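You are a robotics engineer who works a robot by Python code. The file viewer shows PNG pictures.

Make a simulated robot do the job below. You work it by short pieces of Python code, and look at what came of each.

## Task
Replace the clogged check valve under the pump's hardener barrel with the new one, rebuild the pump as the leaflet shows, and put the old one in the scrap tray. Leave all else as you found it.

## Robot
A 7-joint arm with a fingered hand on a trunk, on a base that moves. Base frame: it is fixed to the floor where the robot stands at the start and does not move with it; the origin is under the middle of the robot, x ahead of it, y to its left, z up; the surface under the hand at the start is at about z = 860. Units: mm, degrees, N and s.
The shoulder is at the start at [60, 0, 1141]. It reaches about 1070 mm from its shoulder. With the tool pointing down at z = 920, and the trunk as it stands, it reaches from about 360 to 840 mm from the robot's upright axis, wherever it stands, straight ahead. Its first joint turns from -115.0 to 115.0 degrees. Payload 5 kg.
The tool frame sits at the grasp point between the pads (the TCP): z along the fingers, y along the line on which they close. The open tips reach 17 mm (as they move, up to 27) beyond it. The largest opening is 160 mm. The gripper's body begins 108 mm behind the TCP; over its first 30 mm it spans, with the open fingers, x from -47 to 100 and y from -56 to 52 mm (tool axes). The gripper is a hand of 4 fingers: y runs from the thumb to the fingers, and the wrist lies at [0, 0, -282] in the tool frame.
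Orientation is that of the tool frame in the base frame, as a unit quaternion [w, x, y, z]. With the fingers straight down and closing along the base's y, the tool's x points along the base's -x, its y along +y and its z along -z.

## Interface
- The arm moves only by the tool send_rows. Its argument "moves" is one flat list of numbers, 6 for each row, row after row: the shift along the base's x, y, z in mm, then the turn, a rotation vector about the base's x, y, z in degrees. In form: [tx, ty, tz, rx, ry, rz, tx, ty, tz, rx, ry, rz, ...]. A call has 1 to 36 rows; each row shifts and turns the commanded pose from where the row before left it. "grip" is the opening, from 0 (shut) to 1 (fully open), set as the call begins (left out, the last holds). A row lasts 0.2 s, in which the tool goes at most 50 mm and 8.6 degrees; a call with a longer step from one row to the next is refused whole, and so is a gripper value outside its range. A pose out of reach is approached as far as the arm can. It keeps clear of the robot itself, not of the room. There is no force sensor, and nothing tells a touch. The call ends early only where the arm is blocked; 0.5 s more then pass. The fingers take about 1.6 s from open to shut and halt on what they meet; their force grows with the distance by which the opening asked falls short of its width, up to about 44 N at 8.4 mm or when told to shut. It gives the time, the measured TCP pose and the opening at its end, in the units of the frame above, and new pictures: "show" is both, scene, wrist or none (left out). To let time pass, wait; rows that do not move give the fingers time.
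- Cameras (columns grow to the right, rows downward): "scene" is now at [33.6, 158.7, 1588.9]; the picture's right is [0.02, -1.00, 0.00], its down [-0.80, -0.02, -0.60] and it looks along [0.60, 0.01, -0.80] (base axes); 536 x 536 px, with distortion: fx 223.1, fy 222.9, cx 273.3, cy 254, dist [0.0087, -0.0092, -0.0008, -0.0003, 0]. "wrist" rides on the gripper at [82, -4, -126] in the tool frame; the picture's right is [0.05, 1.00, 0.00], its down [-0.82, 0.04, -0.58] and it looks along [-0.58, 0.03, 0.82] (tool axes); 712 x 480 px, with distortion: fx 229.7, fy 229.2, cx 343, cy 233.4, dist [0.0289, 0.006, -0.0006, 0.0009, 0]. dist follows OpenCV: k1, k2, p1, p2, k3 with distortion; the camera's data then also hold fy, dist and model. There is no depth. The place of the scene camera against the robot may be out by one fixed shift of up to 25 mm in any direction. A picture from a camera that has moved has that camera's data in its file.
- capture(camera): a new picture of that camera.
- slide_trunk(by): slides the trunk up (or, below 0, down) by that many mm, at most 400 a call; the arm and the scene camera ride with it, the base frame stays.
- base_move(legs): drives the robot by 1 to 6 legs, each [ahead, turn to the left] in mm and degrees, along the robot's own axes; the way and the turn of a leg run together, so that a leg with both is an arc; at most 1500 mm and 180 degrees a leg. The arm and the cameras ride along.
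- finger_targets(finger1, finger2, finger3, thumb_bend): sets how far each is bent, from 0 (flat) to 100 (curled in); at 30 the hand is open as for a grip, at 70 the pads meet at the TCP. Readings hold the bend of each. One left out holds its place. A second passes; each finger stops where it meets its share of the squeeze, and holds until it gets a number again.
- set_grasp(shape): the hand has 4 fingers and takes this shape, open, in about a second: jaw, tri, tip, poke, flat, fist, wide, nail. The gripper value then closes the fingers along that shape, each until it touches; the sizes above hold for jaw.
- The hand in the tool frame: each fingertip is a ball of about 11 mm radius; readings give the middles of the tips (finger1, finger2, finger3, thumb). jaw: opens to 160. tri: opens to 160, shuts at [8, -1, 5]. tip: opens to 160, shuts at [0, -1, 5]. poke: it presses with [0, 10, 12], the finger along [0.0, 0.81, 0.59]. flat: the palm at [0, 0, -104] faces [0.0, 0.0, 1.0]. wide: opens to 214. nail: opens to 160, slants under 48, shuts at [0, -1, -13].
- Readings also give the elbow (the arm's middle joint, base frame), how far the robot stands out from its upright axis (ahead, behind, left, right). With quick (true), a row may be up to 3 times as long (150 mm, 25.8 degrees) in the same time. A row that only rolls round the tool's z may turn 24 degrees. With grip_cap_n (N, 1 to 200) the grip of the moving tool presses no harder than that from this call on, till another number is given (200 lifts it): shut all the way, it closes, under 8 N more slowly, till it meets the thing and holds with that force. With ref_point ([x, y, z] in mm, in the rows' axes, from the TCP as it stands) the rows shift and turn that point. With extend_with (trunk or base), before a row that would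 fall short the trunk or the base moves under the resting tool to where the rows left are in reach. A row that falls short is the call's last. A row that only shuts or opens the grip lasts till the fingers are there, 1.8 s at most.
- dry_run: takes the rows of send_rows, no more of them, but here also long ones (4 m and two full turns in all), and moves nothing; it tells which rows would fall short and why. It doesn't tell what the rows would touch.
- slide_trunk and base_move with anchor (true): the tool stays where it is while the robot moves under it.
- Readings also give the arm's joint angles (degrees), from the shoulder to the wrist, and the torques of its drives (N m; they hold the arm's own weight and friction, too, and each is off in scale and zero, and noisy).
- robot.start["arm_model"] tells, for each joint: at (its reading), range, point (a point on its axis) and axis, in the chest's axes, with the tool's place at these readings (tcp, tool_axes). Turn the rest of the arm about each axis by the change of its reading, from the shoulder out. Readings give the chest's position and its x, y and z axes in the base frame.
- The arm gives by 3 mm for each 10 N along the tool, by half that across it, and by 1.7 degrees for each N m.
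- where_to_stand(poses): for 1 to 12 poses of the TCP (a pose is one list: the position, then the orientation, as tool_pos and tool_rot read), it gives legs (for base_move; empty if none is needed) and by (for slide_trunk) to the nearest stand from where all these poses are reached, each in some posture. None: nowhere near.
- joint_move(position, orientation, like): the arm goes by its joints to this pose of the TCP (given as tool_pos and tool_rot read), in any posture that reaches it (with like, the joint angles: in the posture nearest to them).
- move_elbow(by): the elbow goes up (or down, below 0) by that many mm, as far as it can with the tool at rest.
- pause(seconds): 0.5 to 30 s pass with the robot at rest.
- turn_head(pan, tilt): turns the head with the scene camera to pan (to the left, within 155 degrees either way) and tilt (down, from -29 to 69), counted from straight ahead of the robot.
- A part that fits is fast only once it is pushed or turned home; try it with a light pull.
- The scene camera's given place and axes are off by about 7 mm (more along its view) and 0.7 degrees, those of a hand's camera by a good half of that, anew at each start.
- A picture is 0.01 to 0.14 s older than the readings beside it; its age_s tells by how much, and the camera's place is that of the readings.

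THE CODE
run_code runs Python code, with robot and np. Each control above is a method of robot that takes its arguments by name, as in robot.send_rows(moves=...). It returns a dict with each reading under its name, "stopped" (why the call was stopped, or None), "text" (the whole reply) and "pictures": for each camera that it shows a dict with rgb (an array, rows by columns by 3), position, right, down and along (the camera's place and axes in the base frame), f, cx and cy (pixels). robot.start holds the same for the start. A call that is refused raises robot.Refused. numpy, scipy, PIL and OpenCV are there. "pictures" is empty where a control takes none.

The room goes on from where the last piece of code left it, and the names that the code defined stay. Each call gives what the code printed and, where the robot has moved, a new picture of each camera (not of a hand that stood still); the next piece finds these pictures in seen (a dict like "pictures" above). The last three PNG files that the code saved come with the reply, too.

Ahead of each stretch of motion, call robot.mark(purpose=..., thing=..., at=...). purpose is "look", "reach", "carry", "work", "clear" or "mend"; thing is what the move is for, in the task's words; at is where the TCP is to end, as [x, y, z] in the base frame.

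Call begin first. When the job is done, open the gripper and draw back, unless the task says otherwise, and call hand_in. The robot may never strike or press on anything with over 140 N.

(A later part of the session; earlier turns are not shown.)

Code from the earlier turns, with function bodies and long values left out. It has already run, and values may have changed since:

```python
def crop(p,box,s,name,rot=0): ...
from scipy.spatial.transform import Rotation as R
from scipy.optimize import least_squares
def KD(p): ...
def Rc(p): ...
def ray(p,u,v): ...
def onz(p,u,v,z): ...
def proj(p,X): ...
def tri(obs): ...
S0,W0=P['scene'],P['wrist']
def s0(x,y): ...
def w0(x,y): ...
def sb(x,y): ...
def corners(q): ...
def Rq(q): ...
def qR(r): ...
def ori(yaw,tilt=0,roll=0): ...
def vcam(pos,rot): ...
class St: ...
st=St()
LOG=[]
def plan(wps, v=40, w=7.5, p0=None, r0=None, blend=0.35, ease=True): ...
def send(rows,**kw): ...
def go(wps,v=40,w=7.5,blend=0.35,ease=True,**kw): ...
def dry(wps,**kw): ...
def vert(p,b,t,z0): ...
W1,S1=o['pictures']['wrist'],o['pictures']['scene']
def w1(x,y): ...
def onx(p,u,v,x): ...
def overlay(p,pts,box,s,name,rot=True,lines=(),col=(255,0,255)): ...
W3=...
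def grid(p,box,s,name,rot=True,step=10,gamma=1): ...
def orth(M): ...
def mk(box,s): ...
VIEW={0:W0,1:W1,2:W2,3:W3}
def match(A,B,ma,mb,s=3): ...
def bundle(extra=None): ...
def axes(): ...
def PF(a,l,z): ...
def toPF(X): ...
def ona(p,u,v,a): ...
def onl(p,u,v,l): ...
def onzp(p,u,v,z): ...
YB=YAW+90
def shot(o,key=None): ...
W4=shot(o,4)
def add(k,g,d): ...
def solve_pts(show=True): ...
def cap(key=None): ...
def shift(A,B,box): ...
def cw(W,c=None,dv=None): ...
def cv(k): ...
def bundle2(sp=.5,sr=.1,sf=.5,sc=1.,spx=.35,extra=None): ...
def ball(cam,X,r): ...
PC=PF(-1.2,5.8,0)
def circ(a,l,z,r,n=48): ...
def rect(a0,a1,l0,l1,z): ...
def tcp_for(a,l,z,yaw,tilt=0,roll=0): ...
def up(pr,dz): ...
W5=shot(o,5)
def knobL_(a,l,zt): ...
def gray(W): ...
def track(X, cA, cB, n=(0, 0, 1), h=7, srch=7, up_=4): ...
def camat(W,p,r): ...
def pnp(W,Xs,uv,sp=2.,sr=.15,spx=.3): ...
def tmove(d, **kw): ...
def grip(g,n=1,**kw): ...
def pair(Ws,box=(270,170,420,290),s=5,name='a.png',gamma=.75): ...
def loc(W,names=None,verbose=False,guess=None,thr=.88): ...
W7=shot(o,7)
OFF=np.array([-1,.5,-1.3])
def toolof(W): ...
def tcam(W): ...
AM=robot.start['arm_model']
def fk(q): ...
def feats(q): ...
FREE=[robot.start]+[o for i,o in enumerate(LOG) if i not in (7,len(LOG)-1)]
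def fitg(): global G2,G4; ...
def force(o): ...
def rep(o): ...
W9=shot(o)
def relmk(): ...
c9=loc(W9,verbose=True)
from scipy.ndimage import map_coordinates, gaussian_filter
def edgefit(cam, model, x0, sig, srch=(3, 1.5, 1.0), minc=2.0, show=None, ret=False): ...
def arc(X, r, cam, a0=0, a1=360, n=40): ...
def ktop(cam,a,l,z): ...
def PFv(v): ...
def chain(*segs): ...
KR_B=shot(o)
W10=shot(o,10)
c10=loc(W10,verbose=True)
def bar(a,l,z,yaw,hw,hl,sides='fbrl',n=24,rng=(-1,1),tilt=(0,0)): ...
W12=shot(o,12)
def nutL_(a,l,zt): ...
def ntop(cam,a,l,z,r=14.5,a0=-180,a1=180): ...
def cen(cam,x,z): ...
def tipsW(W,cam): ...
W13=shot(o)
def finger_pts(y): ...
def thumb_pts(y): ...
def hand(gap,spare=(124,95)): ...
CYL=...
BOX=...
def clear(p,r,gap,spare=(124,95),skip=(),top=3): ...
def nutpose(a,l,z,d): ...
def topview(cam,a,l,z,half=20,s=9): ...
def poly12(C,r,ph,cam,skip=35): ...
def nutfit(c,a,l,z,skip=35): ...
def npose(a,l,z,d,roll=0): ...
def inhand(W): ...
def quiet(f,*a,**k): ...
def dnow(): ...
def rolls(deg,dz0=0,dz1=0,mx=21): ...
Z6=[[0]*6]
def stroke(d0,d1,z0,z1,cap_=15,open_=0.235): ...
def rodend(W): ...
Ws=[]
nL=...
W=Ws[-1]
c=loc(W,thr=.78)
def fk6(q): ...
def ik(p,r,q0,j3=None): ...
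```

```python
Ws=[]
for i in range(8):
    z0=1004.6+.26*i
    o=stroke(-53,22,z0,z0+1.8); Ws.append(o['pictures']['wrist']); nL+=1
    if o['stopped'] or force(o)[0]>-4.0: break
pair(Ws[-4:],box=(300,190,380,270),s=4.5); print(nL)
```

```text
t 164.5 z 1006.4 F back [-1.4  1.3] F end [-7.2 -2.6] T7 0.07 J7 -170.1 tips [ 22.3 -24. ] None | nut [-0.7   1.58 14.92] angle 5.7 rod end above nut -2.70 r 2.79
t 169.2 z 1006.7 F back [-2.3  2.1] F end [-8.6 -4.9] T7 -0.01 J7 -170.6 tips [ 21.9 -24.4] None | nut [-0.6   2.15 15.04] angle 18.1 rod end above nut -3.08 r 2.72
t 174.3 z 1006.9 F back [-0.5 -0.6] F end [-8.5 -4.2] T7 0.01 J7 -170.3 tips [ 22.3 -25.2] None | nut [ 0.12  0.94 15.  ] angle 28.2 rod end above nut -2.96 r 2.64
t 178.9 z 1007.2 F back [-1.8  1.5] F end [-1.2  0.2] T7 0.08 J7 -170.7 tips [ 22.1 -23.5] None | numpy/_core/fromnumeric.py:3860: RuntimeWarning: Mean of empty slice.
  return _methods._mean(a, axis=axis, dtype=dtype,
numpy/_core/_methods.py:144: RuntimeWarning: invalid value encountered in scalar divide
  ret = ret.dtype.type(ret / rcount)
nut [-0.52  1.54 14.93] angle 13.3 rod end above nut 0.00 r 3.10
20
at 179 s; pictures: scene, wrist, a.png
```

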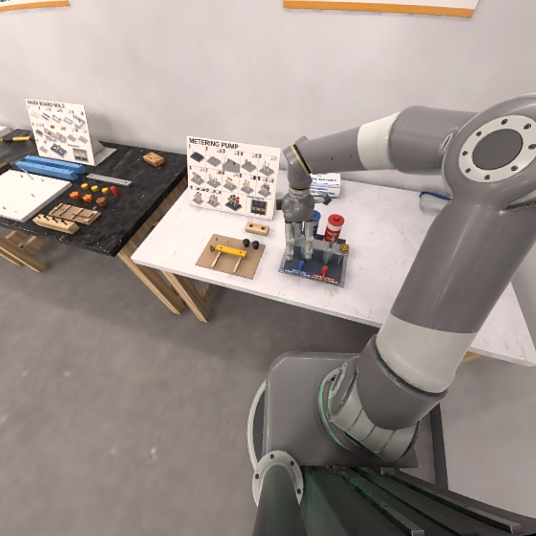

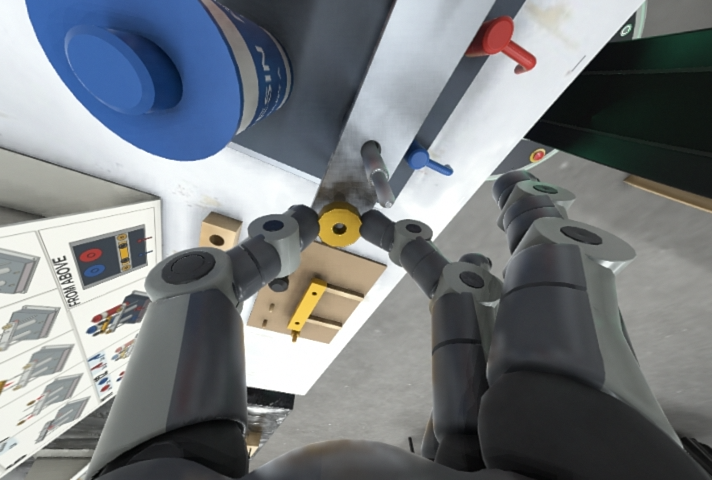

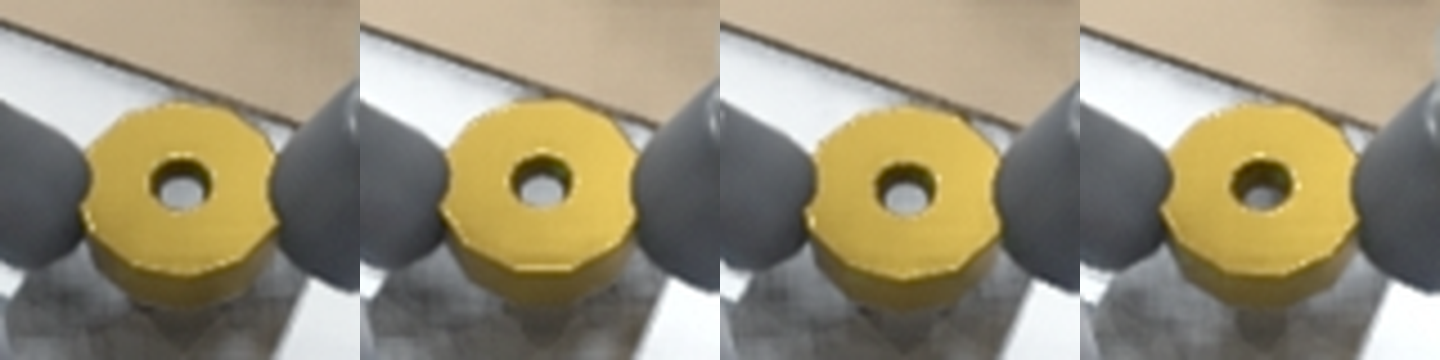

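```python
NL_top=Ws[-1]
robot.mark(purpose='carry',thing='left nut',at=[round(x) for x in PF(-10,-220,880)])
o=send([[0,0,dz,0,0,0] for dz in (2,3,4,5,6,6,4,0)],show='wrist'); W14=shot(o); c14=loc(W14,thr=.78)
inhand(W14)
g14=grid(W14,(290,150,400,270),9,'a.png')
```

```text
t 180.9 cmd PF [  -0.7   88.2 1037.2] err [ 0.1 -0.1 -0.5] gap 24.1 Fup [-2.4, -0.1] J7 -172.4 T567 [-0.13, 0.2, 0.04] T1 0.1 stop None
   cam-tool err [ 0.11 -0.63  1.01] [ 0.04  0.17 -0.22] PF [  -0.5   87.7 1038.2] tips [[30.3, 94.5, 5.1], [0.2, 22.1, 5.7], [-30.3, 97.5, 3.6], [0.2, -23.5, 3.6]] bend [27.0, 64.0, 24.0, 64.0]
   loc n=12 rms 0.47 tool PF [  -0.38   86.84 1038.16] vis-cmd [ 0.34 -1.4   0.98] [-0.04  0.24 -0.14] sd [0.41 0.29 0.39]
nut [-0.81  1.27 14.92] angle 12.4 rod end above nut -0.70 r 3.32
at 181 s; pictures: scene, wrist, a.png
```

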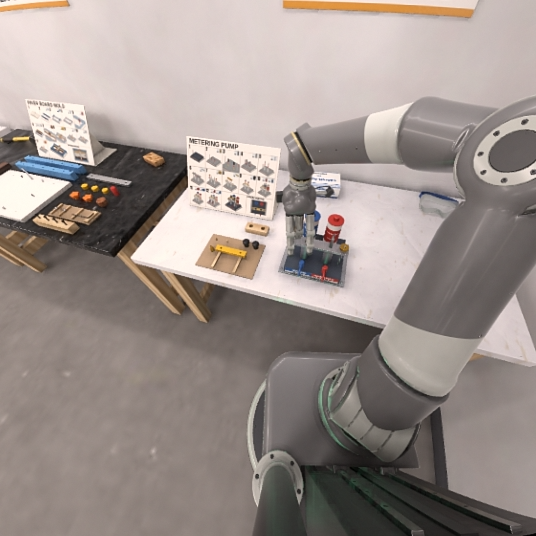

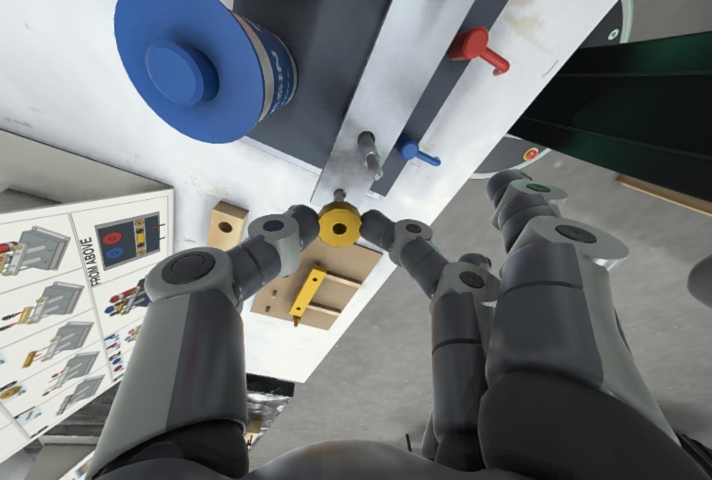

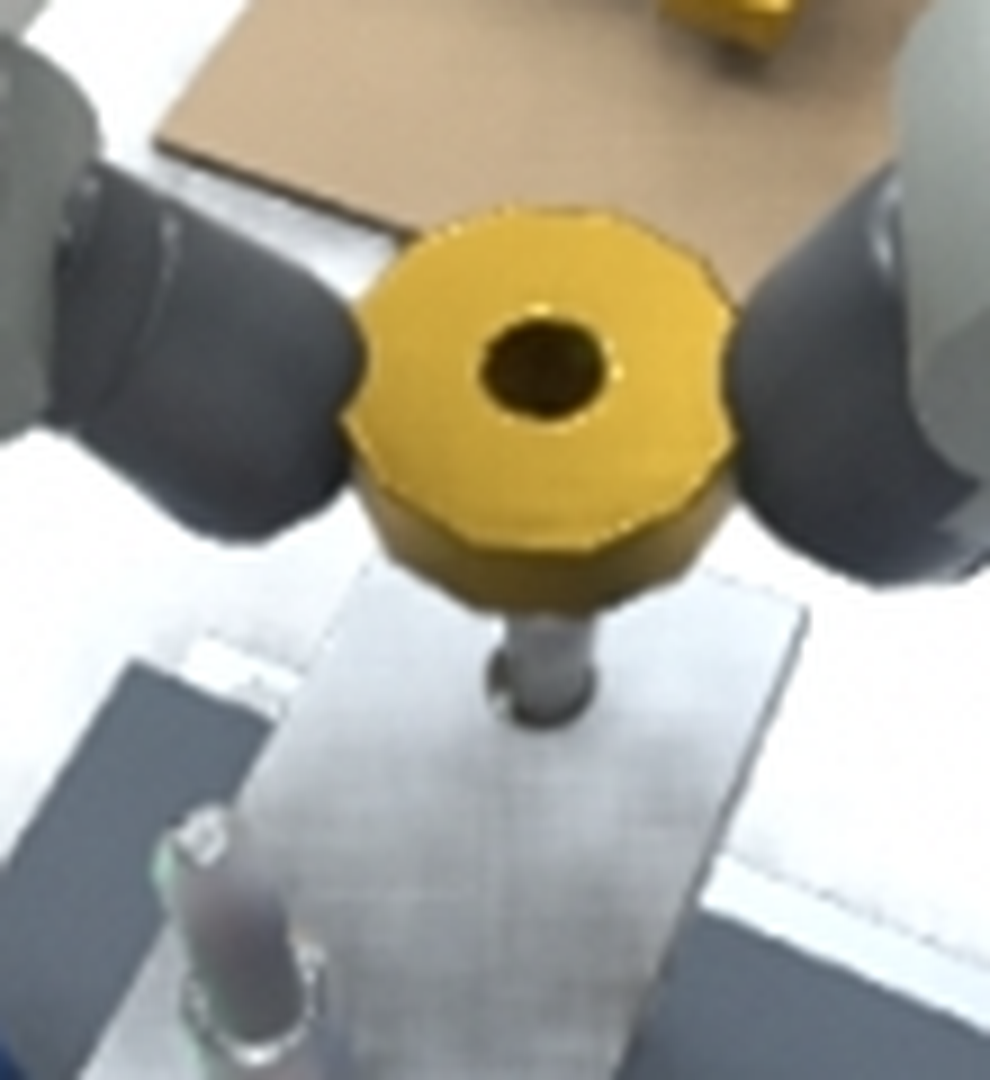

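```python
NLm=(PF(-10,-222,879.5),ori(YB-25))
o=go([(PF(-1,88,1085),ori(YB+12)),(PF(-5,-60,1095),ori(YB-20)),(PF(-10,-215,1040),ori(YB-25)),(PF(-10,-222,960),None),up(NLm,7)],show='wrist'); FREE.append(o); F0=np.array(force(o)); W15=shot(o); print(o['joint angles'])
def touch(zmin,thr=2.5,step=1.2,F0=None,show='wrist'):
    # lower in small steps till the torques tell a touch
    F0=np.array(force(st.last)) if F0 is None else F0
    while st.p[2]>zmin+1e-6:
        o=quiet(send,[[0,0,-min(step,st.p[2]-zmin),0,0,0]],show=show); dF=np.array(force(o))-F0; print('   z',round(st.p[2],1),'dF',dF)
        if dF[0]>thr or o['stopped']: break
    return o
o=go([NLm],v=3.5,ease=False,show='wrist'); print(np.array(force(o))-F0); NL_B=shot(o)
```

```text
t 184.3 cmd PF [ -10.  -222.   886.5] err [-0.7 -0.4  1.8] gap 23.9 Fup [-3.9, 2.3] J7 -150.2 T567 [-0.14, 0.02, 0.08] T1 -0.09 stop None
   cam-tool err [0.08 0.18 0.23] [-0.22  0.26  0.04] PF [ -10.  -221.8  886.7] tips [[30.3, 94.5, 5.1], [0.2, 22.1, 5.7], [-30.3, 97.5, 3.6], [0.2, -23.5, 3.6]] bend [27.0, 64.0, 24.0, 64.0]
[57.3, 30.1, 37.9, 121.6, -42.2, 44.1, -150.2]
t 185.1 cmd PF [ -10.  -222.   879.5] err [-0.6 -0.4  1.7] gap 23.9 Fup [-2.0, 0.9] J7 -149.8 T567 [0.07, 0.21, -0.01] T1 0.19 stop None
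[ 1.9 -1.4]
   cam-tool err [ 0.29 -0.33  0.13] [0.16 0.19 0.09] PF [  -9.6 -222.2  879.6] tips [[30.3, 94.5, 5.1], [0.2, 22.1, 5.7], [-30.3, 97.5, 3.6], [0.2, -23.5, 3.6]] bend [27.0, 64.0, 24.0, 64.0]
at 185 s; pictures: scene, wrist
```

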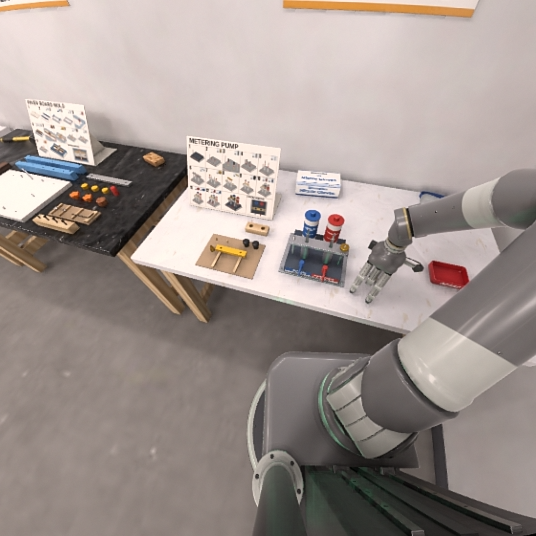

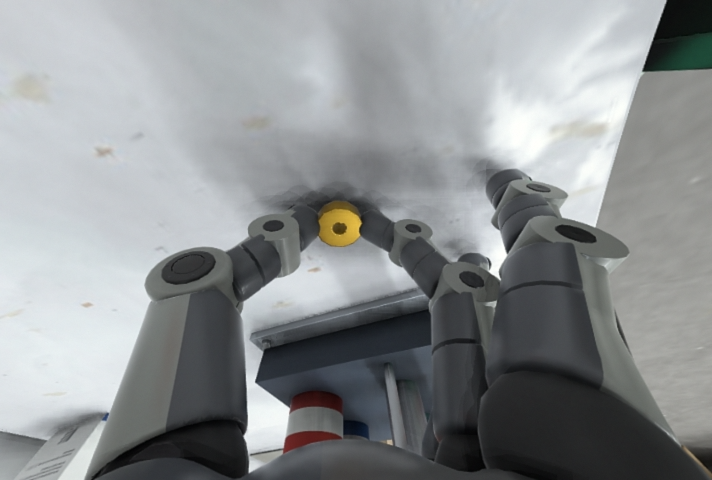

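```python
o=touch(875.5,thr=3.0,step=1.3); NL_B=shot(o)
```

```text
z 878.2 dF [ 0.2 -0.5]
   z 876.9 dF [-0.8  0.1]
   z 875.6 dF [5.2 3.7]
   cam-tool err [-0.62  0.33  2.34] [0.15 0.16 0.07] PF [ -10.7 -221.8  877.9] tips [[30.3, 94.5, 5.1], [0.2, 22.1, 5.7], [-30.3, 97.5, 3.6], [0.2, -23.5, 3.6]] bend [27.0, 64.0, 24.0, 64.0]
at 186 s; pictures: scene, wrist
```

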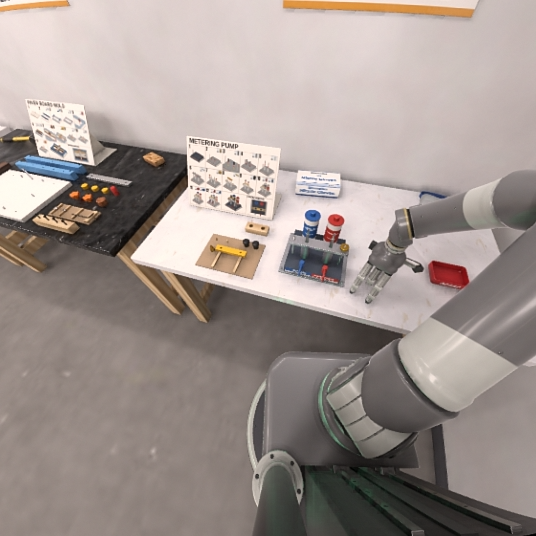

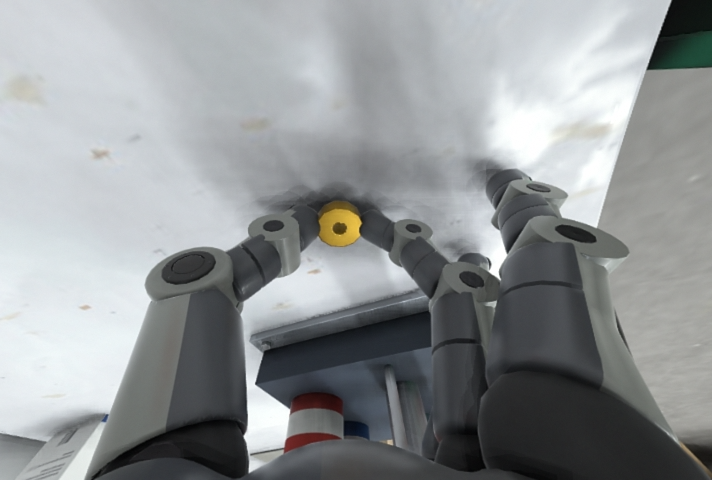

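```python
NLm=(st.p.copy(),st.r)
robot.mark(purpose='clear',thing='left nut',at=[round(x) for x in st.p+[0,0,100]])
o=send(Z6*2,grip=0.25,show='wrist'); NL_C=shot(o); inhand(NL_B); inhand(NL_C); pair([NL_B,NL_C],box=(280,180,410,280),s=6)
S_,N_=hand(40)
for z0,z1,l1 in ((1000,1100,-200),(1100,1150,-150),(1150,1150,-90)):
    qa,_=ik(PF(-10,-222,z0),st.r,np.array(o['joint angles'])); qb,cst=ik(PF(-10,l1,z1),ori(YB-50),[-10,15,-25,105,-152,-75,60],-25)
    print(qa,qb,cst)
    for t in np.linspace(0,1,7):
        p_,r_,pts=fk6(qa+t*(qb-qa)); print('   ',toPF(p_).round(0),'lowest',(p_+r_.apply(S_[:,:3]))[:,2].min().round(0),'elbow',pts[3].round(0))
```

```text
t 188.1 cmd PF [ -10.  -222.   875.6] err [ 0.9 -0.   1.4] gap 34.1 Fup [-1.5, 4.8] J7 -149.4 T567 [0.05, 0.27, 0.05] T1 0.18 stop None
   cam-tool err [-0.09 -0.28  1.56] [0.26 0.16 0.12] PF [ -10.  -222.3  877.2] tips [[29.8, 116.9, -7.8], [-0.8, 20.6, 3.0], [-29.0, 113.5, -5.4], [0.1, -27.1, 2.5]] bend [7.0, 66.0, 11.0, 61.0]
nut [-0.41  1.64 15.23] angle 17.5 rod end above nut 1.26 r 3.47
nut [ 2.38  1.03 15.13] angle 12.9 rod end above nut -0.02 r 3.15
[  58.   16.   37.  118.  -28.   58. -170.] [  -1.    6.  -25.  111. -156.  -75.   61.] 0.0
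    [  -9. -224.  998.] lowest 996.0 elbow [ 153. -104. 1504.]
    [ 101. -299. 1040.] lowest 995.0 elbow [ 160.  -85. 1507.]
    [ 196. -282. 1111.] lowest 1029.0 elbow [ 163.  -67. 1510.]
    [ 230. -202. 1154.] lowest 1068.0 elbow [ 161.  -50. 1514.]
    [ 190. -127. 1146.] lowest 1086.0 elbow [ 156.  -35. 1517.]
    [  97. -122. 1110.] lowest 1086.0 elbow [ 147.  -24. 1520.]
    [  -9. -203. 1101.] lowest 1099.0 elbow [ 137.  -15. 1522.]
[  59.    7.   37.  111.  -26.   75. -182.] [  -9.    3.  -25.  107. -155.  -84.   72.] 0.0
    [ -11. -220. 1099.] lowest 1097.0 elbow [ 121.  -55. 1521.]
    [ 104. -314. 1150.] lowest 1095.0 elbow [ 126.  -46. 1522.]
    [ 211. -291. 1239.] lowest 1141.0 elbow [ 128.  -36. 1522.]
    [ 254. -179. 1285.] lowest 1183.0 elbow [ 128.  -27. 1523.]
    [ 209.  -70. 1253.] lowest 1180.0 elbow [ 126.  -19. 1524.]
    [ 103.  -54. 1181.] lowest 1154.0 elbow [ 123.  -13. 1525.]
    [ -12. -149. 1149.] lowest 1147.0 elbow [ 118.   -8. 1526.]
[  60.    4.   37.  106.  -27.   84. -187.] [ -16.    3.  -25.  106. -154.  -84.   79.] 0.0
    [ -12. -221. 1151.] lowest 1149.0 elbow [ 110.  -39. 1525.]
    [ 100. -319. 1200.] lowest 1142.0 elbow [ 115.  -33. 1525.]
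    [ 213. -291. 1292.] lowest 1190.0 elbow [ 118.  -27. 1525.]
    [ 262. -161. 1337.] lowest 1231.0 elbow [ 120.  -20. 1525.]
    [ 218.  -29. 1294.] lowest 1218.0 elbow [ 121.  -13. 1525.]
    [ 107.    3. 1204.] lowest 1177.0 elbow [ 120.   -7. 1525.]
    [  -8.  -90. 1155.] lowest 1153.0 elbow [ 119.   -1. 1526.]
at 188 s; pictures: scene, wrist, a.png
```

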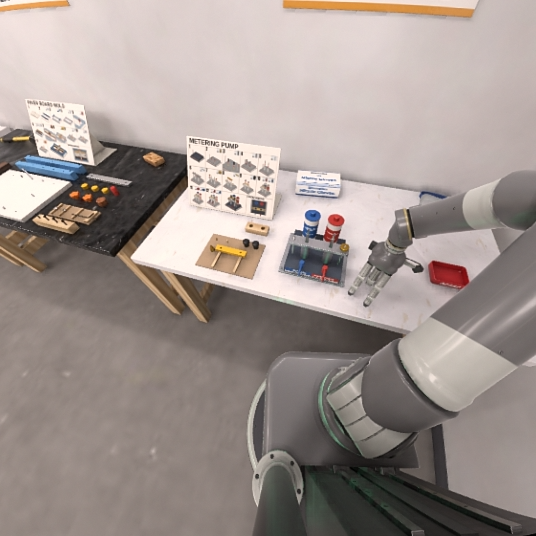

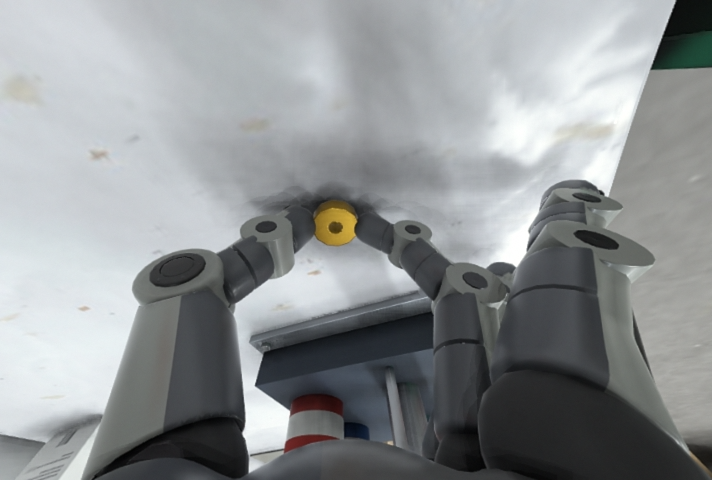

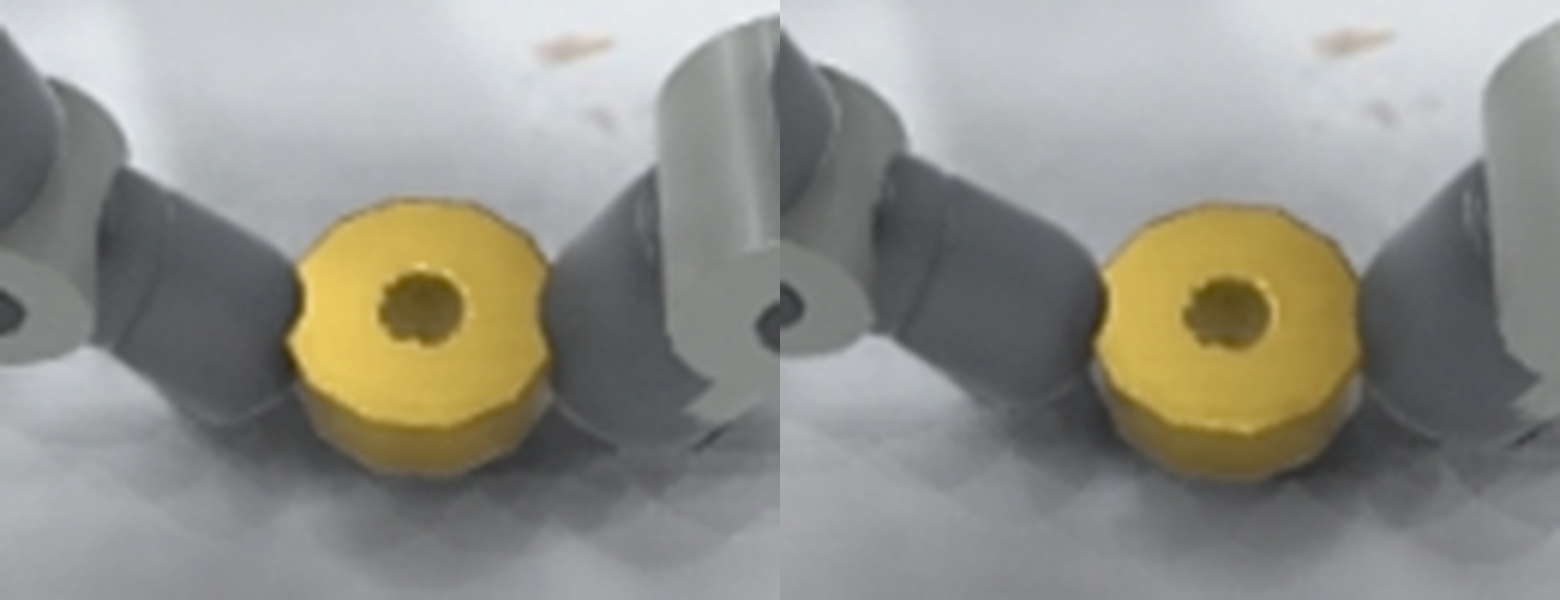

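```python
o=send([[0,0,2.5,0,0,0]]+Z6*2,grip=0.3,show='wrist'); NL_C=shot(o); inhand(NL_C); pair([NL_B,NL_C],box=(280,180,410,280),s=6)
```

```text
t 189.4 cmd PF [ -10.  -222.   878.1] err [-1.2 -0.9  1.6] gap 48.8 Fup [-1.2, 0.9] J7 -149.7 T567 [0.01, 0.18, -0.01] T1 0.34 stop None
   cam-tool err [ 0.28 -0.81  0.44] [0.25 0.17 0.13] PF [  -9.5 -222.7  878.5] tips [[29.8, 125.2, -15.0], [-0.5, 35.2, 6.1], [-30.3, 122.9, -13.4], [-0.3, -37.3, 5.4]] bend [1.0, 58.0, 2.0, 58.0]
nut [ 1.39 -0.3  14.77] angle 8.9 rod end above nut 1.60 r 3.16
at 189 s; pictures: scene, wrist, a.png
```

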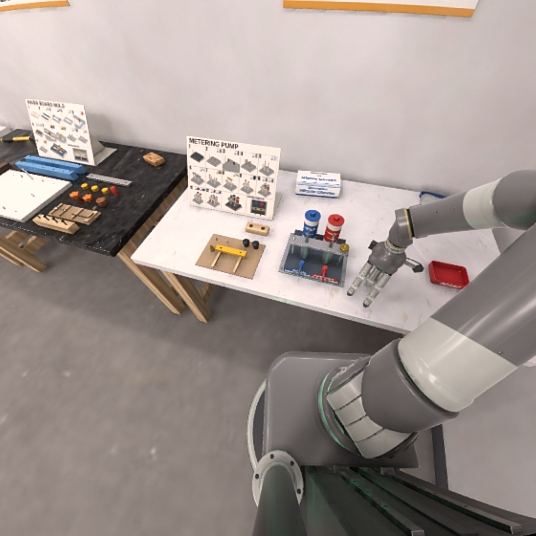

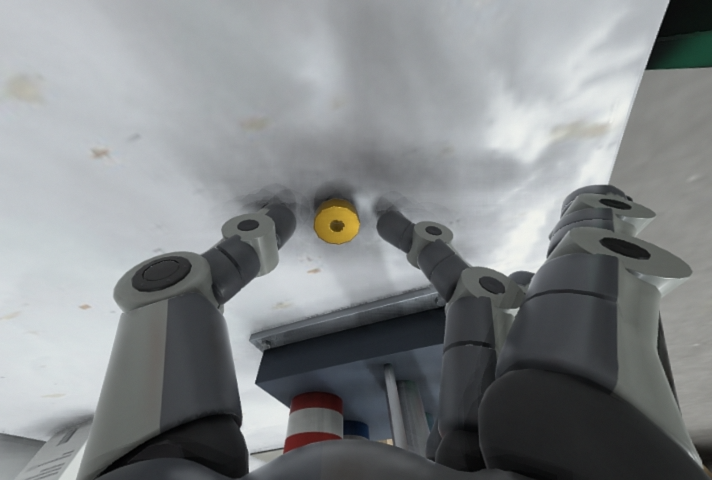

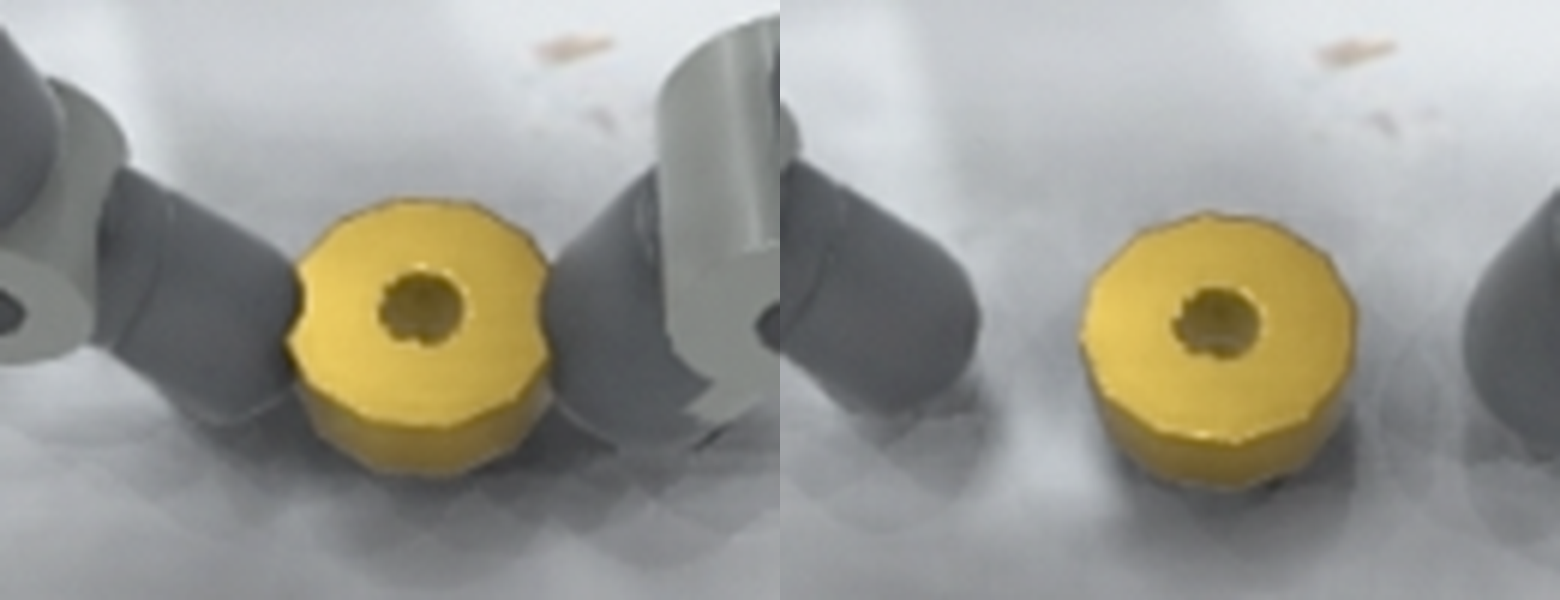

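```python
NL_Cpose=(st.p.copy(),st.r)
robot.mark(purpose='reach',thing='right nut',at=[round(x) for x in PF(-0.5,-87.7,1003)])
o=go([(st.p+[0,0,50],None),(PF(-10,-215,1130),ori(YB-50))],show='none'); FREE.append(o); print(o['joint angles'])
pe,re_=PF(-2,-110,1130),ori(YB-50)
qb,_=ik(pe,re_,[-10,15,-25,105,-152,-75,60],-30); print(qb)
try:
    o=robot.joint_move(position=[float(x) for x in pe-OFF],orientation=[float(x) for x in qR(re_)],like=[float(x) for x in qb]); st.p,st.r=pe,re_; LOG.append(o); rep(o); print(o['text'])
except robot.Refused as ex: print('refused',ex)
```

```text
t 191.5 cmd PF [ -10. -215. 1130.] err [0.9 0.2 1.7] gap 47.3 Fup [1.3, -0.8] J7 -158.5 T567 [-0.11, 0.22, 0.03] T1 0.0 stop None
[65.7, 5.7, 44.2, 107.7, -27.3, 80.8, -158.5]
[ -18.    5.  -30.  108. -154.  -80.   74.]
t 200.3 cmd PF [  -2. -110. 1130.] err [ 1.8 -0.2  1.7] gap 47.3 Fup [-1.3, 0.0] J7 74.8 T567 [-0.04, -0.1, 0.04] T1 -0.06 stop None
time: 200.3
tool_pos: [504.3, -82.1, 1131.7]
tool_rot: [0.0, -0.219, 0.976, 0.001]
finger_gap: 47.3
shape: tip
bend: [1.0, 58.0, 2.0, 58.0]
fingertips: [[29.8, 125.2, -15.0], [0.0, 34.2, 5.4], [-29.5, 124.2, -13.9], [0.0, -37.2, 4.9]]
joint angles: [-14.1, 5.3, -26.2, 107.1, -154.4, -80.8, 74.8]
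joint torques: [-0.06, -18.33, -0.08, -10.66, -0.04, -0.1, 0.04]
elbow: [133.8, 0.3, 1521.6]
trunk travel left (down, up): [-750.0, 240.0]
robot x, y, heading: [-3.5, -0.5, -0.2]
stands out: [558.0, 302.0, 345.0, 345.0]
chest position: [0.4, -0.4, 1140.4]
chest axes: [[1.0, 0.0, 0.0], [0.0, 1.0, -0.0001], [0.0, 0.0001, 1.0]]
head pan, tilt: [1.2, 53.4]
at 200 s; pictures: scene, wrist
```

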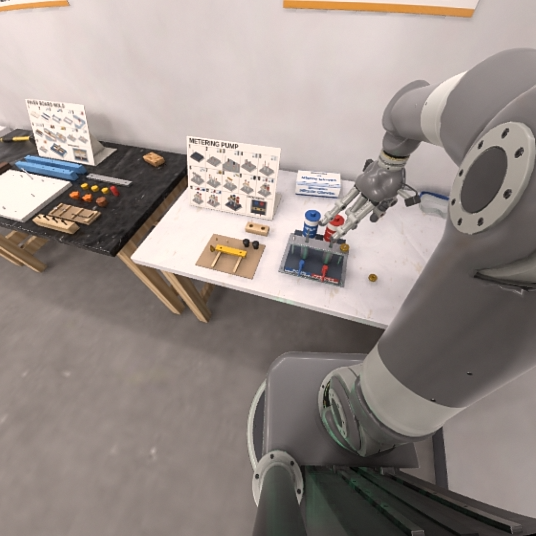

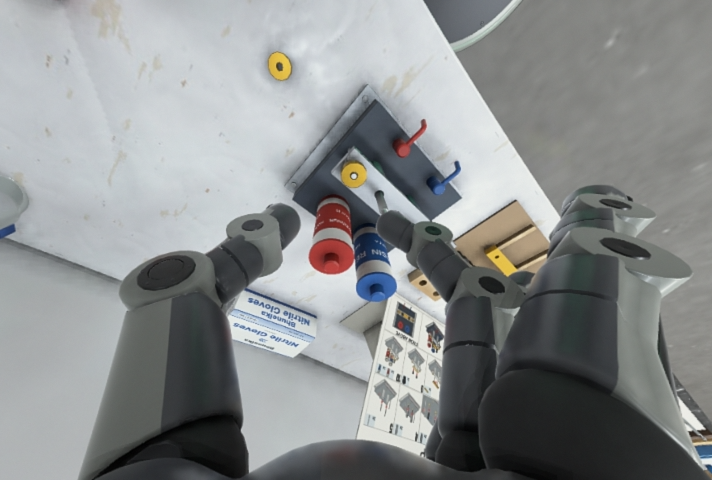

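```python
FREE.append(o)
Wk=seen['wrist']; Wk['cmd']=(st.p.copy(),st.r); ck=loc(Wk,verbose=True,thr=.8); VIEW['k']=Wk
o=send(np.r_[plan([npose(-.5,-87.7,1075,-52),npose(-.5,-87.7,1020,-52)])[0],Z6],grip=0.235,show='wrist'); W16=shot(o); FREE.append(o); print(o['joint angles'])
for nm,X in dict(bodyNR=PF(-71,-104,902.4),screwNR=PF(-60.7,-115.5,873),screwFR=PF(113,-115.5,873),bpNR=PF(-76,-122.5,872),bpFR=PF(129,-122.5,872),lkR=PF(90,-42,1046),lkB=PF(90,42.3,1046)).items(): print(nm,proj(ck,X).round(1),proj(c9,X).round(1),proj(c10,X).round(1))
gk=grid(ck,(275,70,475,310),5,'a.png'); g9=grid(c9,(200,35,400,240),5,'b.png')
```

```text
loc n=9 rms 0.93 tool PF [  -1.38 -108.74 1130.2 ] vis-cmd [0.62 1.26 0.2 ] [ 0.22 -0.27 -0.09] sd [0.86 0.77 0.89]
{'spB': [-0.1, -0.2], 'hole2': [0.4, -0.1], 'bodyNL': [0.2, -0.4], 'bodyFR': [0.0, 0.2], 'blkFR': [0.4, -0.2], 'blkFL': [0.3, 0.1], 'lblue': [-0.2, 0.2], 'lred': [-0.3, 0.1], 'sRn2': [-3.1, 2.2]}
t 201.7 cmd PF [  -0.3  -88.3 1019.8] err [ 2.7 -1.1  1.7] gap 37.1 Fup [-1.9, 1.7] J7 68.2 T567 [-0.1, 0.04, 0.01] T1 -0.04 stop None
   cam-tool err [1.85 0.39 1.24] [0.21 0.15 0.09] PF [   1.4  -87.5 1021. ] tips [[29.8, 125.2, -15.0], [0.7, 29.0, 7.6], [-29.6, 119.6, -11.3], [0.8, -31.4, 4.2]] bend [1.0, 61.0, 4.0, 61.0]
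[-17.7, 13.7, -28.5, 115.2, -155.0, -62.1, 68.2]
bodyNR [[378.6  99.1]] [[384.3  66.6]] [[416.6  41.3]]
screwNR [[364.9  96.6]] [[369.8  58. ]] [[402.   28.5]]
screwFR [[292.7 182. ]] [[237.9 107.3]] [[230.1  14.5]]
bpNR [[369.5  82.7]] [[381.5  45.2]] [[418.2  19.8]]
bpFR [[284.2 185.5]] [[223.9 105.1]] [[211.5   2.4]]
lkR [[329.  264.2]] [[237.3 220.9]] [[189.  136.4]]
lkB [[375.7 295. ]] [[281.  285.3]] [[224.7 246.8]]
at 202 s; pictures: scene, wrist, a.png, b.png
```

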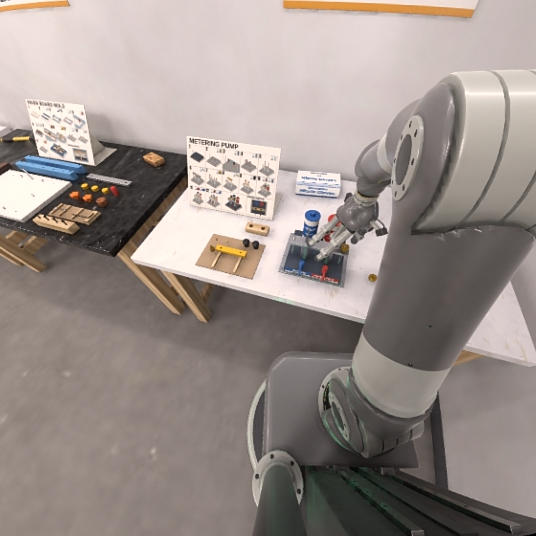

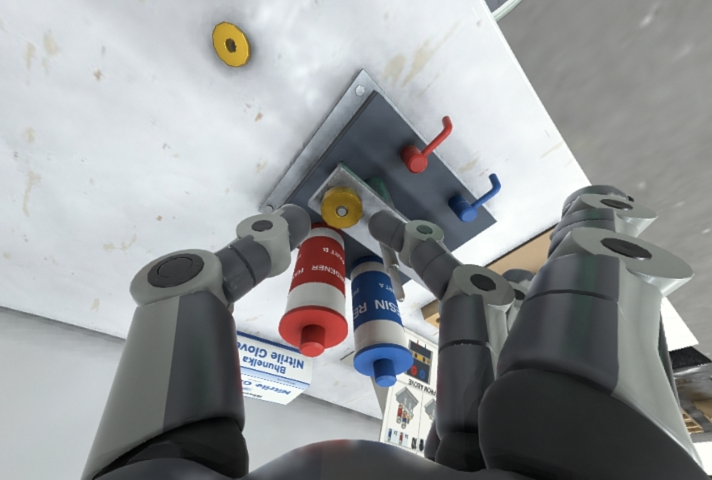

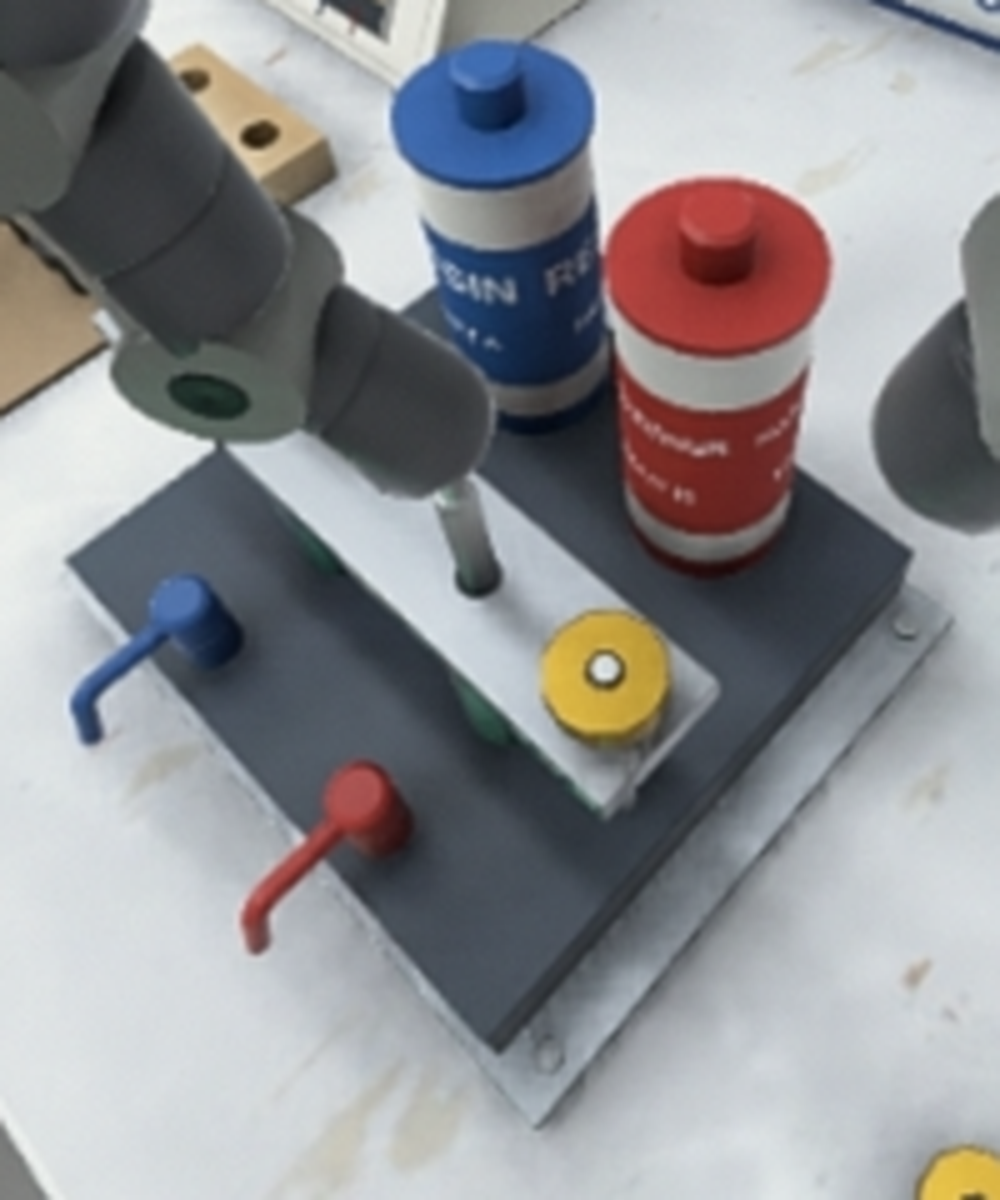

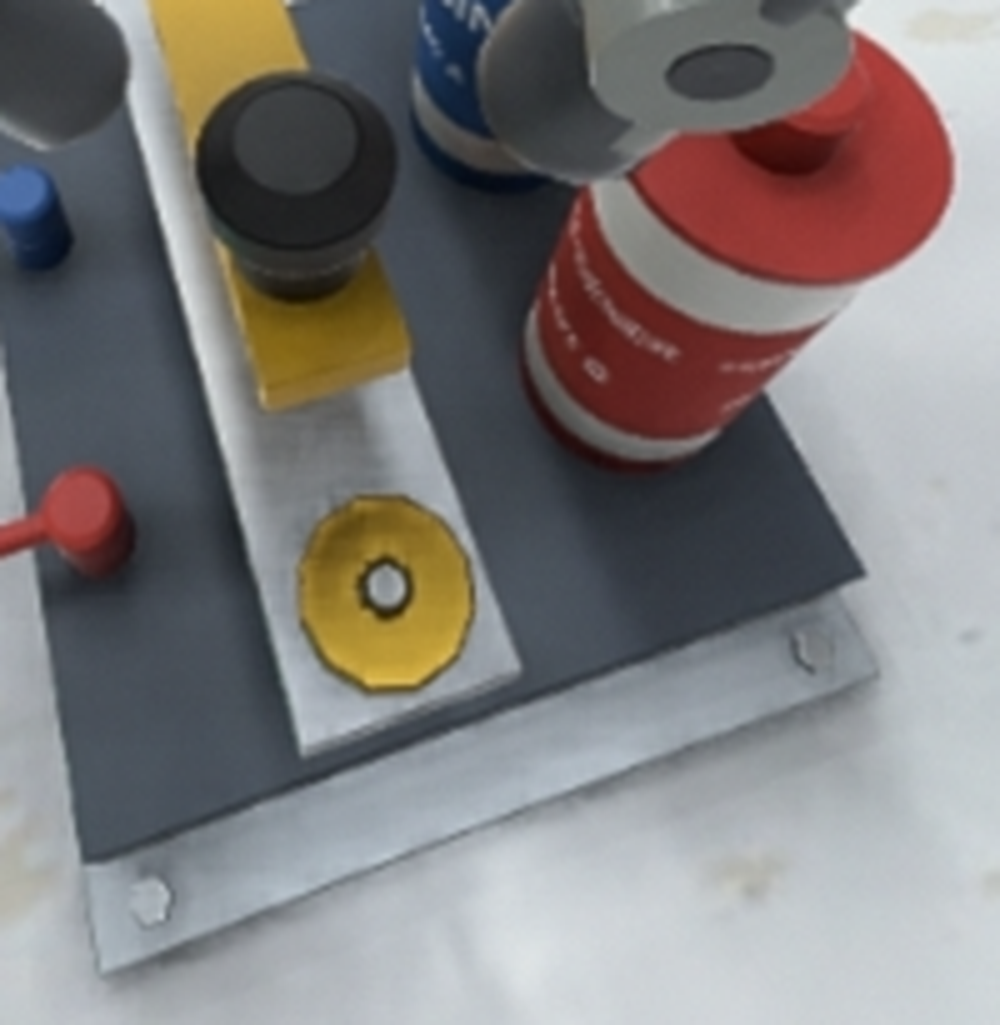

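```python
def PFa(Q): A,L=axes(); Q=np.asarray(Q,float); return PC+Q[...,:1]*A+Q[...,1:2]*L+Q[...,2:3]*np.array([0,0,1.])
def toPFa(X): A,L=axes(); d=np.asarray(X,float)-PC; return np.stack([d@A,d@L,d[...,2]],-1)
MP=dict(a0=-71,a1=124,l0=-104,l1=104.7,zb=902.4,sk=0.,lRa=90,lRl=-42,lBa=90,lBl=42.3,rl=28.8,zl=1030.5,zk=1046,rk=9,sRa=-53.3,sRl=-42,sBa=-53.9,sBl=42.2,zs=935.4,rs=8.3,
        m0=-135.5,m1=32.8,ml0=210.8,ml1=449.2,zm=868.4,mk=0.,h1a=103.6,h1l=297.9,h2a=103.3,h2l=243.7,zh=889.5,rh=9.8,b0=83.5,b1=123,bl0=221.3,bl1=320.4)
def edges(M,cam):
    o=toPFa(cam['position']); E=[]
    def seg(p,q,n): E.append(np.array(p)+np.linspace(.03,.97,n)[:,None]*(np.array(q)-np.array(p)))
    def rc(a0,a1,l0,l1,z,sk,n,ca=0,cl=0):
        c=[np.array([a-np.radians(sk)*(l-cl),l+np.radians(sk)*(a-ca),z]) for a,l in((a0,l0),(a1,l0),(a1,l1),(a0,l1))]
        for i in range(4): seg(c[i],c[(i+1)%4],n)
    def ar(a,l,z,r,t0,t1,n,ref): b=np.arctan2(ref[1]-l,ref[0]-a); t=b+np.radians(np.linspace(t0,t1,n)); E.append(np.c_[a+r*np.cos(t),l+r*np.sin(t),z+0*t])
    ref=cam.get('ref',o)
    rc(M['a0'],M['a1'],M['l0'],M['l1'],M['zb'],M['sk'],30)
    for s in 'RB':
        ar(M['l'+s+'a'],M['l'+s+'l'],M['zl'],M['rl'],85,275,24,ref); ar(M['l'+s+'a'],M['l'+s+'l'],M['zk'],M['rk'],95,265,10,ref); ar(M['s'+s+'a'],M['s'+s+'l'],M['zs'],M['rs'],95,265,12,ref)
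    rc(M['m0'],M['m1'],M['ml0'],M['ml1'],M['zm'],M['mk'],24,-50,330); rc(M['b0'],M['b1'],M['bl0'],M['bl1'],M['zh'],M['mk'],10,103,270)
    ar(M['h1a'],M['h1l'],M['zh'],M['rh'],0,340,14,ref); ar(M['h2a'],M['h2l'],M['zh'],M['rh'],0,340,14,ref)
    return E
OCC_C=['resB','resR','lidB','lidR','lkB','lkR','spB','spR','tieL','tieR','barB','rodB','barR','rodR','nutL','nutR']; OCC_B=['body','plate','nozB','nozR']; EXTRA_B=[]
def hand_now(tips):
    S=[]
    for x,pts in ((30,finger_pts(tips[0][1])),(0,finger_pts(tips[1][1])),(-30,finger_pts(tips[2][1])),(0,thumb_pts(-tips[3][1]))):
        for i in range(3):
            for t in np.linspace(0,1,6): S.append([x,*((1-t)*np.array(pts[i])+t*np.array(pts[i+1]))])
    return np.array(S+[[0,0,0,17]])
def visible(cam,Q,W,occ=None):
    o=toPFa(cam['position']); q=proj(cam,PFa(Q)); ok=(q[:,0]>5)&(q[:,0]<706)&(q[:,1]>5)&(q[:,1]<425)&(((PFa(Q)-cam['position'])@cam['along'])>.45*np.linalg.norm(Q-o,axis=1))
    S=hand_now(W['tips']); C=toPFa(cam['tp']+cam['tr'].apply(S[:,:3]))-o; D=Q-o; Ld=np.linalg.norm(D,axis=1); D=D/Ld[:,None]
    t=D@C.T; d2=(C**2).sum(1)[None]-t**2; ok&=~((d2<(S[:,3]+3.5)**2)&(t<Ld[:,None])).any(1)
    X=Q[:,None]-np.arange(6,330,3.)[None,:,None]*D[:,None]; valid=np.arange(6,330,3.)[None]<Ld[:,None]-20
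    oc,ob=occ or (OCC_C,[BOX[b] for b in OCC_B]+EXTRA_B)
    for n in oc:
        a,l,r,z0,z1=CYL[n]; ok&=~((np.hypot(X[...,0]-a,X[...,1]-l)<r+1.5)&(X[...,2]>z0)&(X[...,2]<z1+1)&(X[...,2]>Q[:,2:3]+2.5)&valid).any(1)
    for b in ob: ok&=~((X>np.array(b[::2])-1.5).all(-1)&(X<np.array(b[1::2])+1).all(-1)&(X[...,2]>Q[:,2:3]+2.5)&valid).any(1)
    return ok
def measure(cam,W,M,s_,occ=None):
    if '_img' not in W: W['_img']=[gaussian_filter(W['rgb'][...,i].astype(float),.5) for i in range(3)]
    E=edges(M,cam); Q=np.concatenate(E); N=[]
    for L in E: q=proj(cam,PFa(L)); t=np.gradient(q,axis=0); t/=np.linalg.norm(t,axis=1)[:,None]+1e-9; N.append(np.c_[-t[:,1],t[:,0]])
    n=np.concatenate(N); q=proj(cam,PFa(Q)); idx=np.where(visible(cam,Q,W,occ))[0]; q,n=q[idx],n[idx]
    d=np.arange(-s_-.5,s_+.51,.1); pts=q[:,None]+d[None,:,None]*n[:,None]
    v=np.stack([map_coordinates(im,[pts[...,1],pts[...,0]],order=3,mode='nearest') for im in W['_img']],-1)
    g=np.linalg.norm(v[:,10:]-v[:,:-10],axis=-1); dd=d[5:-5]; i=g.argmax(1); ok=(g.max(1)>14)&(i>0)&(i<len(dd)-1)
    return idx[ok],(q+dd[i][:,None]*n)[ok],n[ok]
def mkcam(W,x,ref=None):
    p0_,r0_=toolof(W); p_,r_=p0_+x[:3],R.from_rotvec(np.radians(x[3:6]))*r0_; c=camat(W,p_,r_)|dict(tp=p_,tr=r_)
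    if ref is not None: c['ref']=ref
    return c
def eloc(W,occ=None,srch=(4,2,1.2,.9),show=None,x0=None):
    x=np.zeros(6) if x0 is None else x0; ref=toPFa(mkcam(W,x)['position'])
    for s_ in srch:
        c=mkcam(W,x,ref); idx,t,n=measure(c,W,MP,s_,occ); X=PFa(np.concatenate(edges(MP,c))[idx])
        s=least_squares(lambda x:np.r_[((proj(mkcam(W,x),X)-t)*n).sum(1)/.3,x[:3]/1.5*3,x[3:]/.2*3],x,loss='soft_l1' if s_>1.5 else 'cauchy'); x=s.x
    c=mkcam(W,x,ref); r=s.fun[:-6]*.3; c['x']=x
    print('   eloc n=%d mad %.2f'%(len(r),np.median(np.abs(r))),'tool PF',toPF(c['tp']).round(2),'vis-cmd',(toPF(c['tp'])-toPF(W['cmd'][0])).round(2),np.degrees((c['tr']*W['cmd'][1].inv()).as_rotvec()).round(2))
    if show: overlay(c,X,(100,0,600,400),3,show)
    return c
YOKE_UP=(-13,11,-63,65,1031,1041); KN=[(-15,15,27,58,1041,1076),(-16,14,-56,-26,1041,1076)]; MATS=[(-5,25,228,300,868,903),(-60,-34,266,395,878,889)]
B0=[BOX[b] for b in OCC_B]
W0['tips']=np.array(robot.start['fingertips']); W3['tips']=W1['tips']=W0['tips']; Wk['tips']=np.array(LOG[-2]['fingertips'])
KF=[(W0,B0+[YOKE_UP]+KN),(W1,B0),(W3,B0+[YOKE_UP]+KN),(W4,B0+[YOKE_UP]+KN),(W5,B0+[YOKE_UP]+KN),(W7,B0),(KR_B,B0+MATS),(W9,B0+[YOKE_UP]+KN+MATS),(W10,B0+[YOKE_UP]+MATS),(W12,B0+MATS),(W13,B0+MATS),(W14,B0+MATS),(Wk,B0+MATS),(W16,B0+MATS),(NL_C,B0+MATS)]
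XS=[eloc(W,(OCC_C,b),show='a.png' if W is W16 else ('b.png' if W is W12 else None))['x'] for W,b in KF]
```

```text
eloc n=169 mad 0.33 tool PF [-131.18   62.69 1109.16] vis-cmd [ 3.95 -1.81  3.86] [ 1.19  0.98 -0.  ]
   eloc n=137 mad 0.22 tool PF [  -7.39  372.92 1046.45] vis-cmd [-0.27  1.23 -2.25] [-0.28 -0.09 -0.3 ]
   eloc n=91 mad 0.10 tool PF [-125.99    3.47  923.35] vis-cmd [-0.01  0.64 -0.35] [0.23 0.04 0.02]
   eloc n=210 mad 0.25 tool PF [  -0.73   35.32 1117.56] vis-cmd [-0.83 -1.31 -1.14] [0.51 0.31 0.25]
   eloc n=196 mad 0.26 tool PF [  -3.56   42.38 1069.06] vis-cmd [-2.07 -0.15  0.06] [ 0.3  -0.22  0.06]
   eloc n=70 mad 0.13 tool PF [  8.86 285.79 894.55] vis-cmd [-1.14  0.79 -0.75] [-0.16 -0.47 -0.2 ]
   eloc n=66 mad 0.10 tool PF [  9.71 244.95 894.16] vis-cmd [-0.29  1.95  0.16] [ 0.09  0.06 -0.21]
   eloc n=170 mad 0.22 tool PF [   3.25  -40.68 1088.96] vis-cmd [ 3.92  0.49 -1.84] [ 1.25  1.2  -0.03]
   eloc n=187 mad 0.35 tool PF [  -0.49   -0.25 1069.46] vis-cmd [ 0.01 -0.25 -2.54] [ 0.35  0.24 -0.13]
   eloc n=154 mad 0.27 tool PF [  -1.5    88.01 1025.69] vis-cmd [-1.88 -0.36 -0.91] [ 0.23 -0.57  0.25]
   eloc n=147 mad 0.27 tool PF [ -2.71  87.88 999.17] vis-cmd [-1.72 -0.19 -0.01] [ 0.13 -0.39 -0.17]
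   eloc n=128 mad 0.11 tool PF [  -0.16   86.43 1036.75] vis-cmd [ 0.57 -1.81 -0.43] [ 0.15  0.57 -0.47]
   eloc n=160 mad 0.10 tool PF [  -1.25 -111.42 1128.82] vis-cmd [ 0.75 -1.42 -1.18] [ 0.67  0.07 -0.47]
   eloc n=105 mad 0.12 tool PF [   2.42  -88.82 1019.57] vis-cmd [ 2.68 -0.5  -0.23] [ 0.58  0.71 -0.12]
   eloc n=27 mad 0.10 tool PF [  -9.55 -222.49  878.34] vis-cmd [ 0.45 -0.49  0.24] [0.27 0.4  0.08]
at 202 s; pictures: b.png, a.png
```

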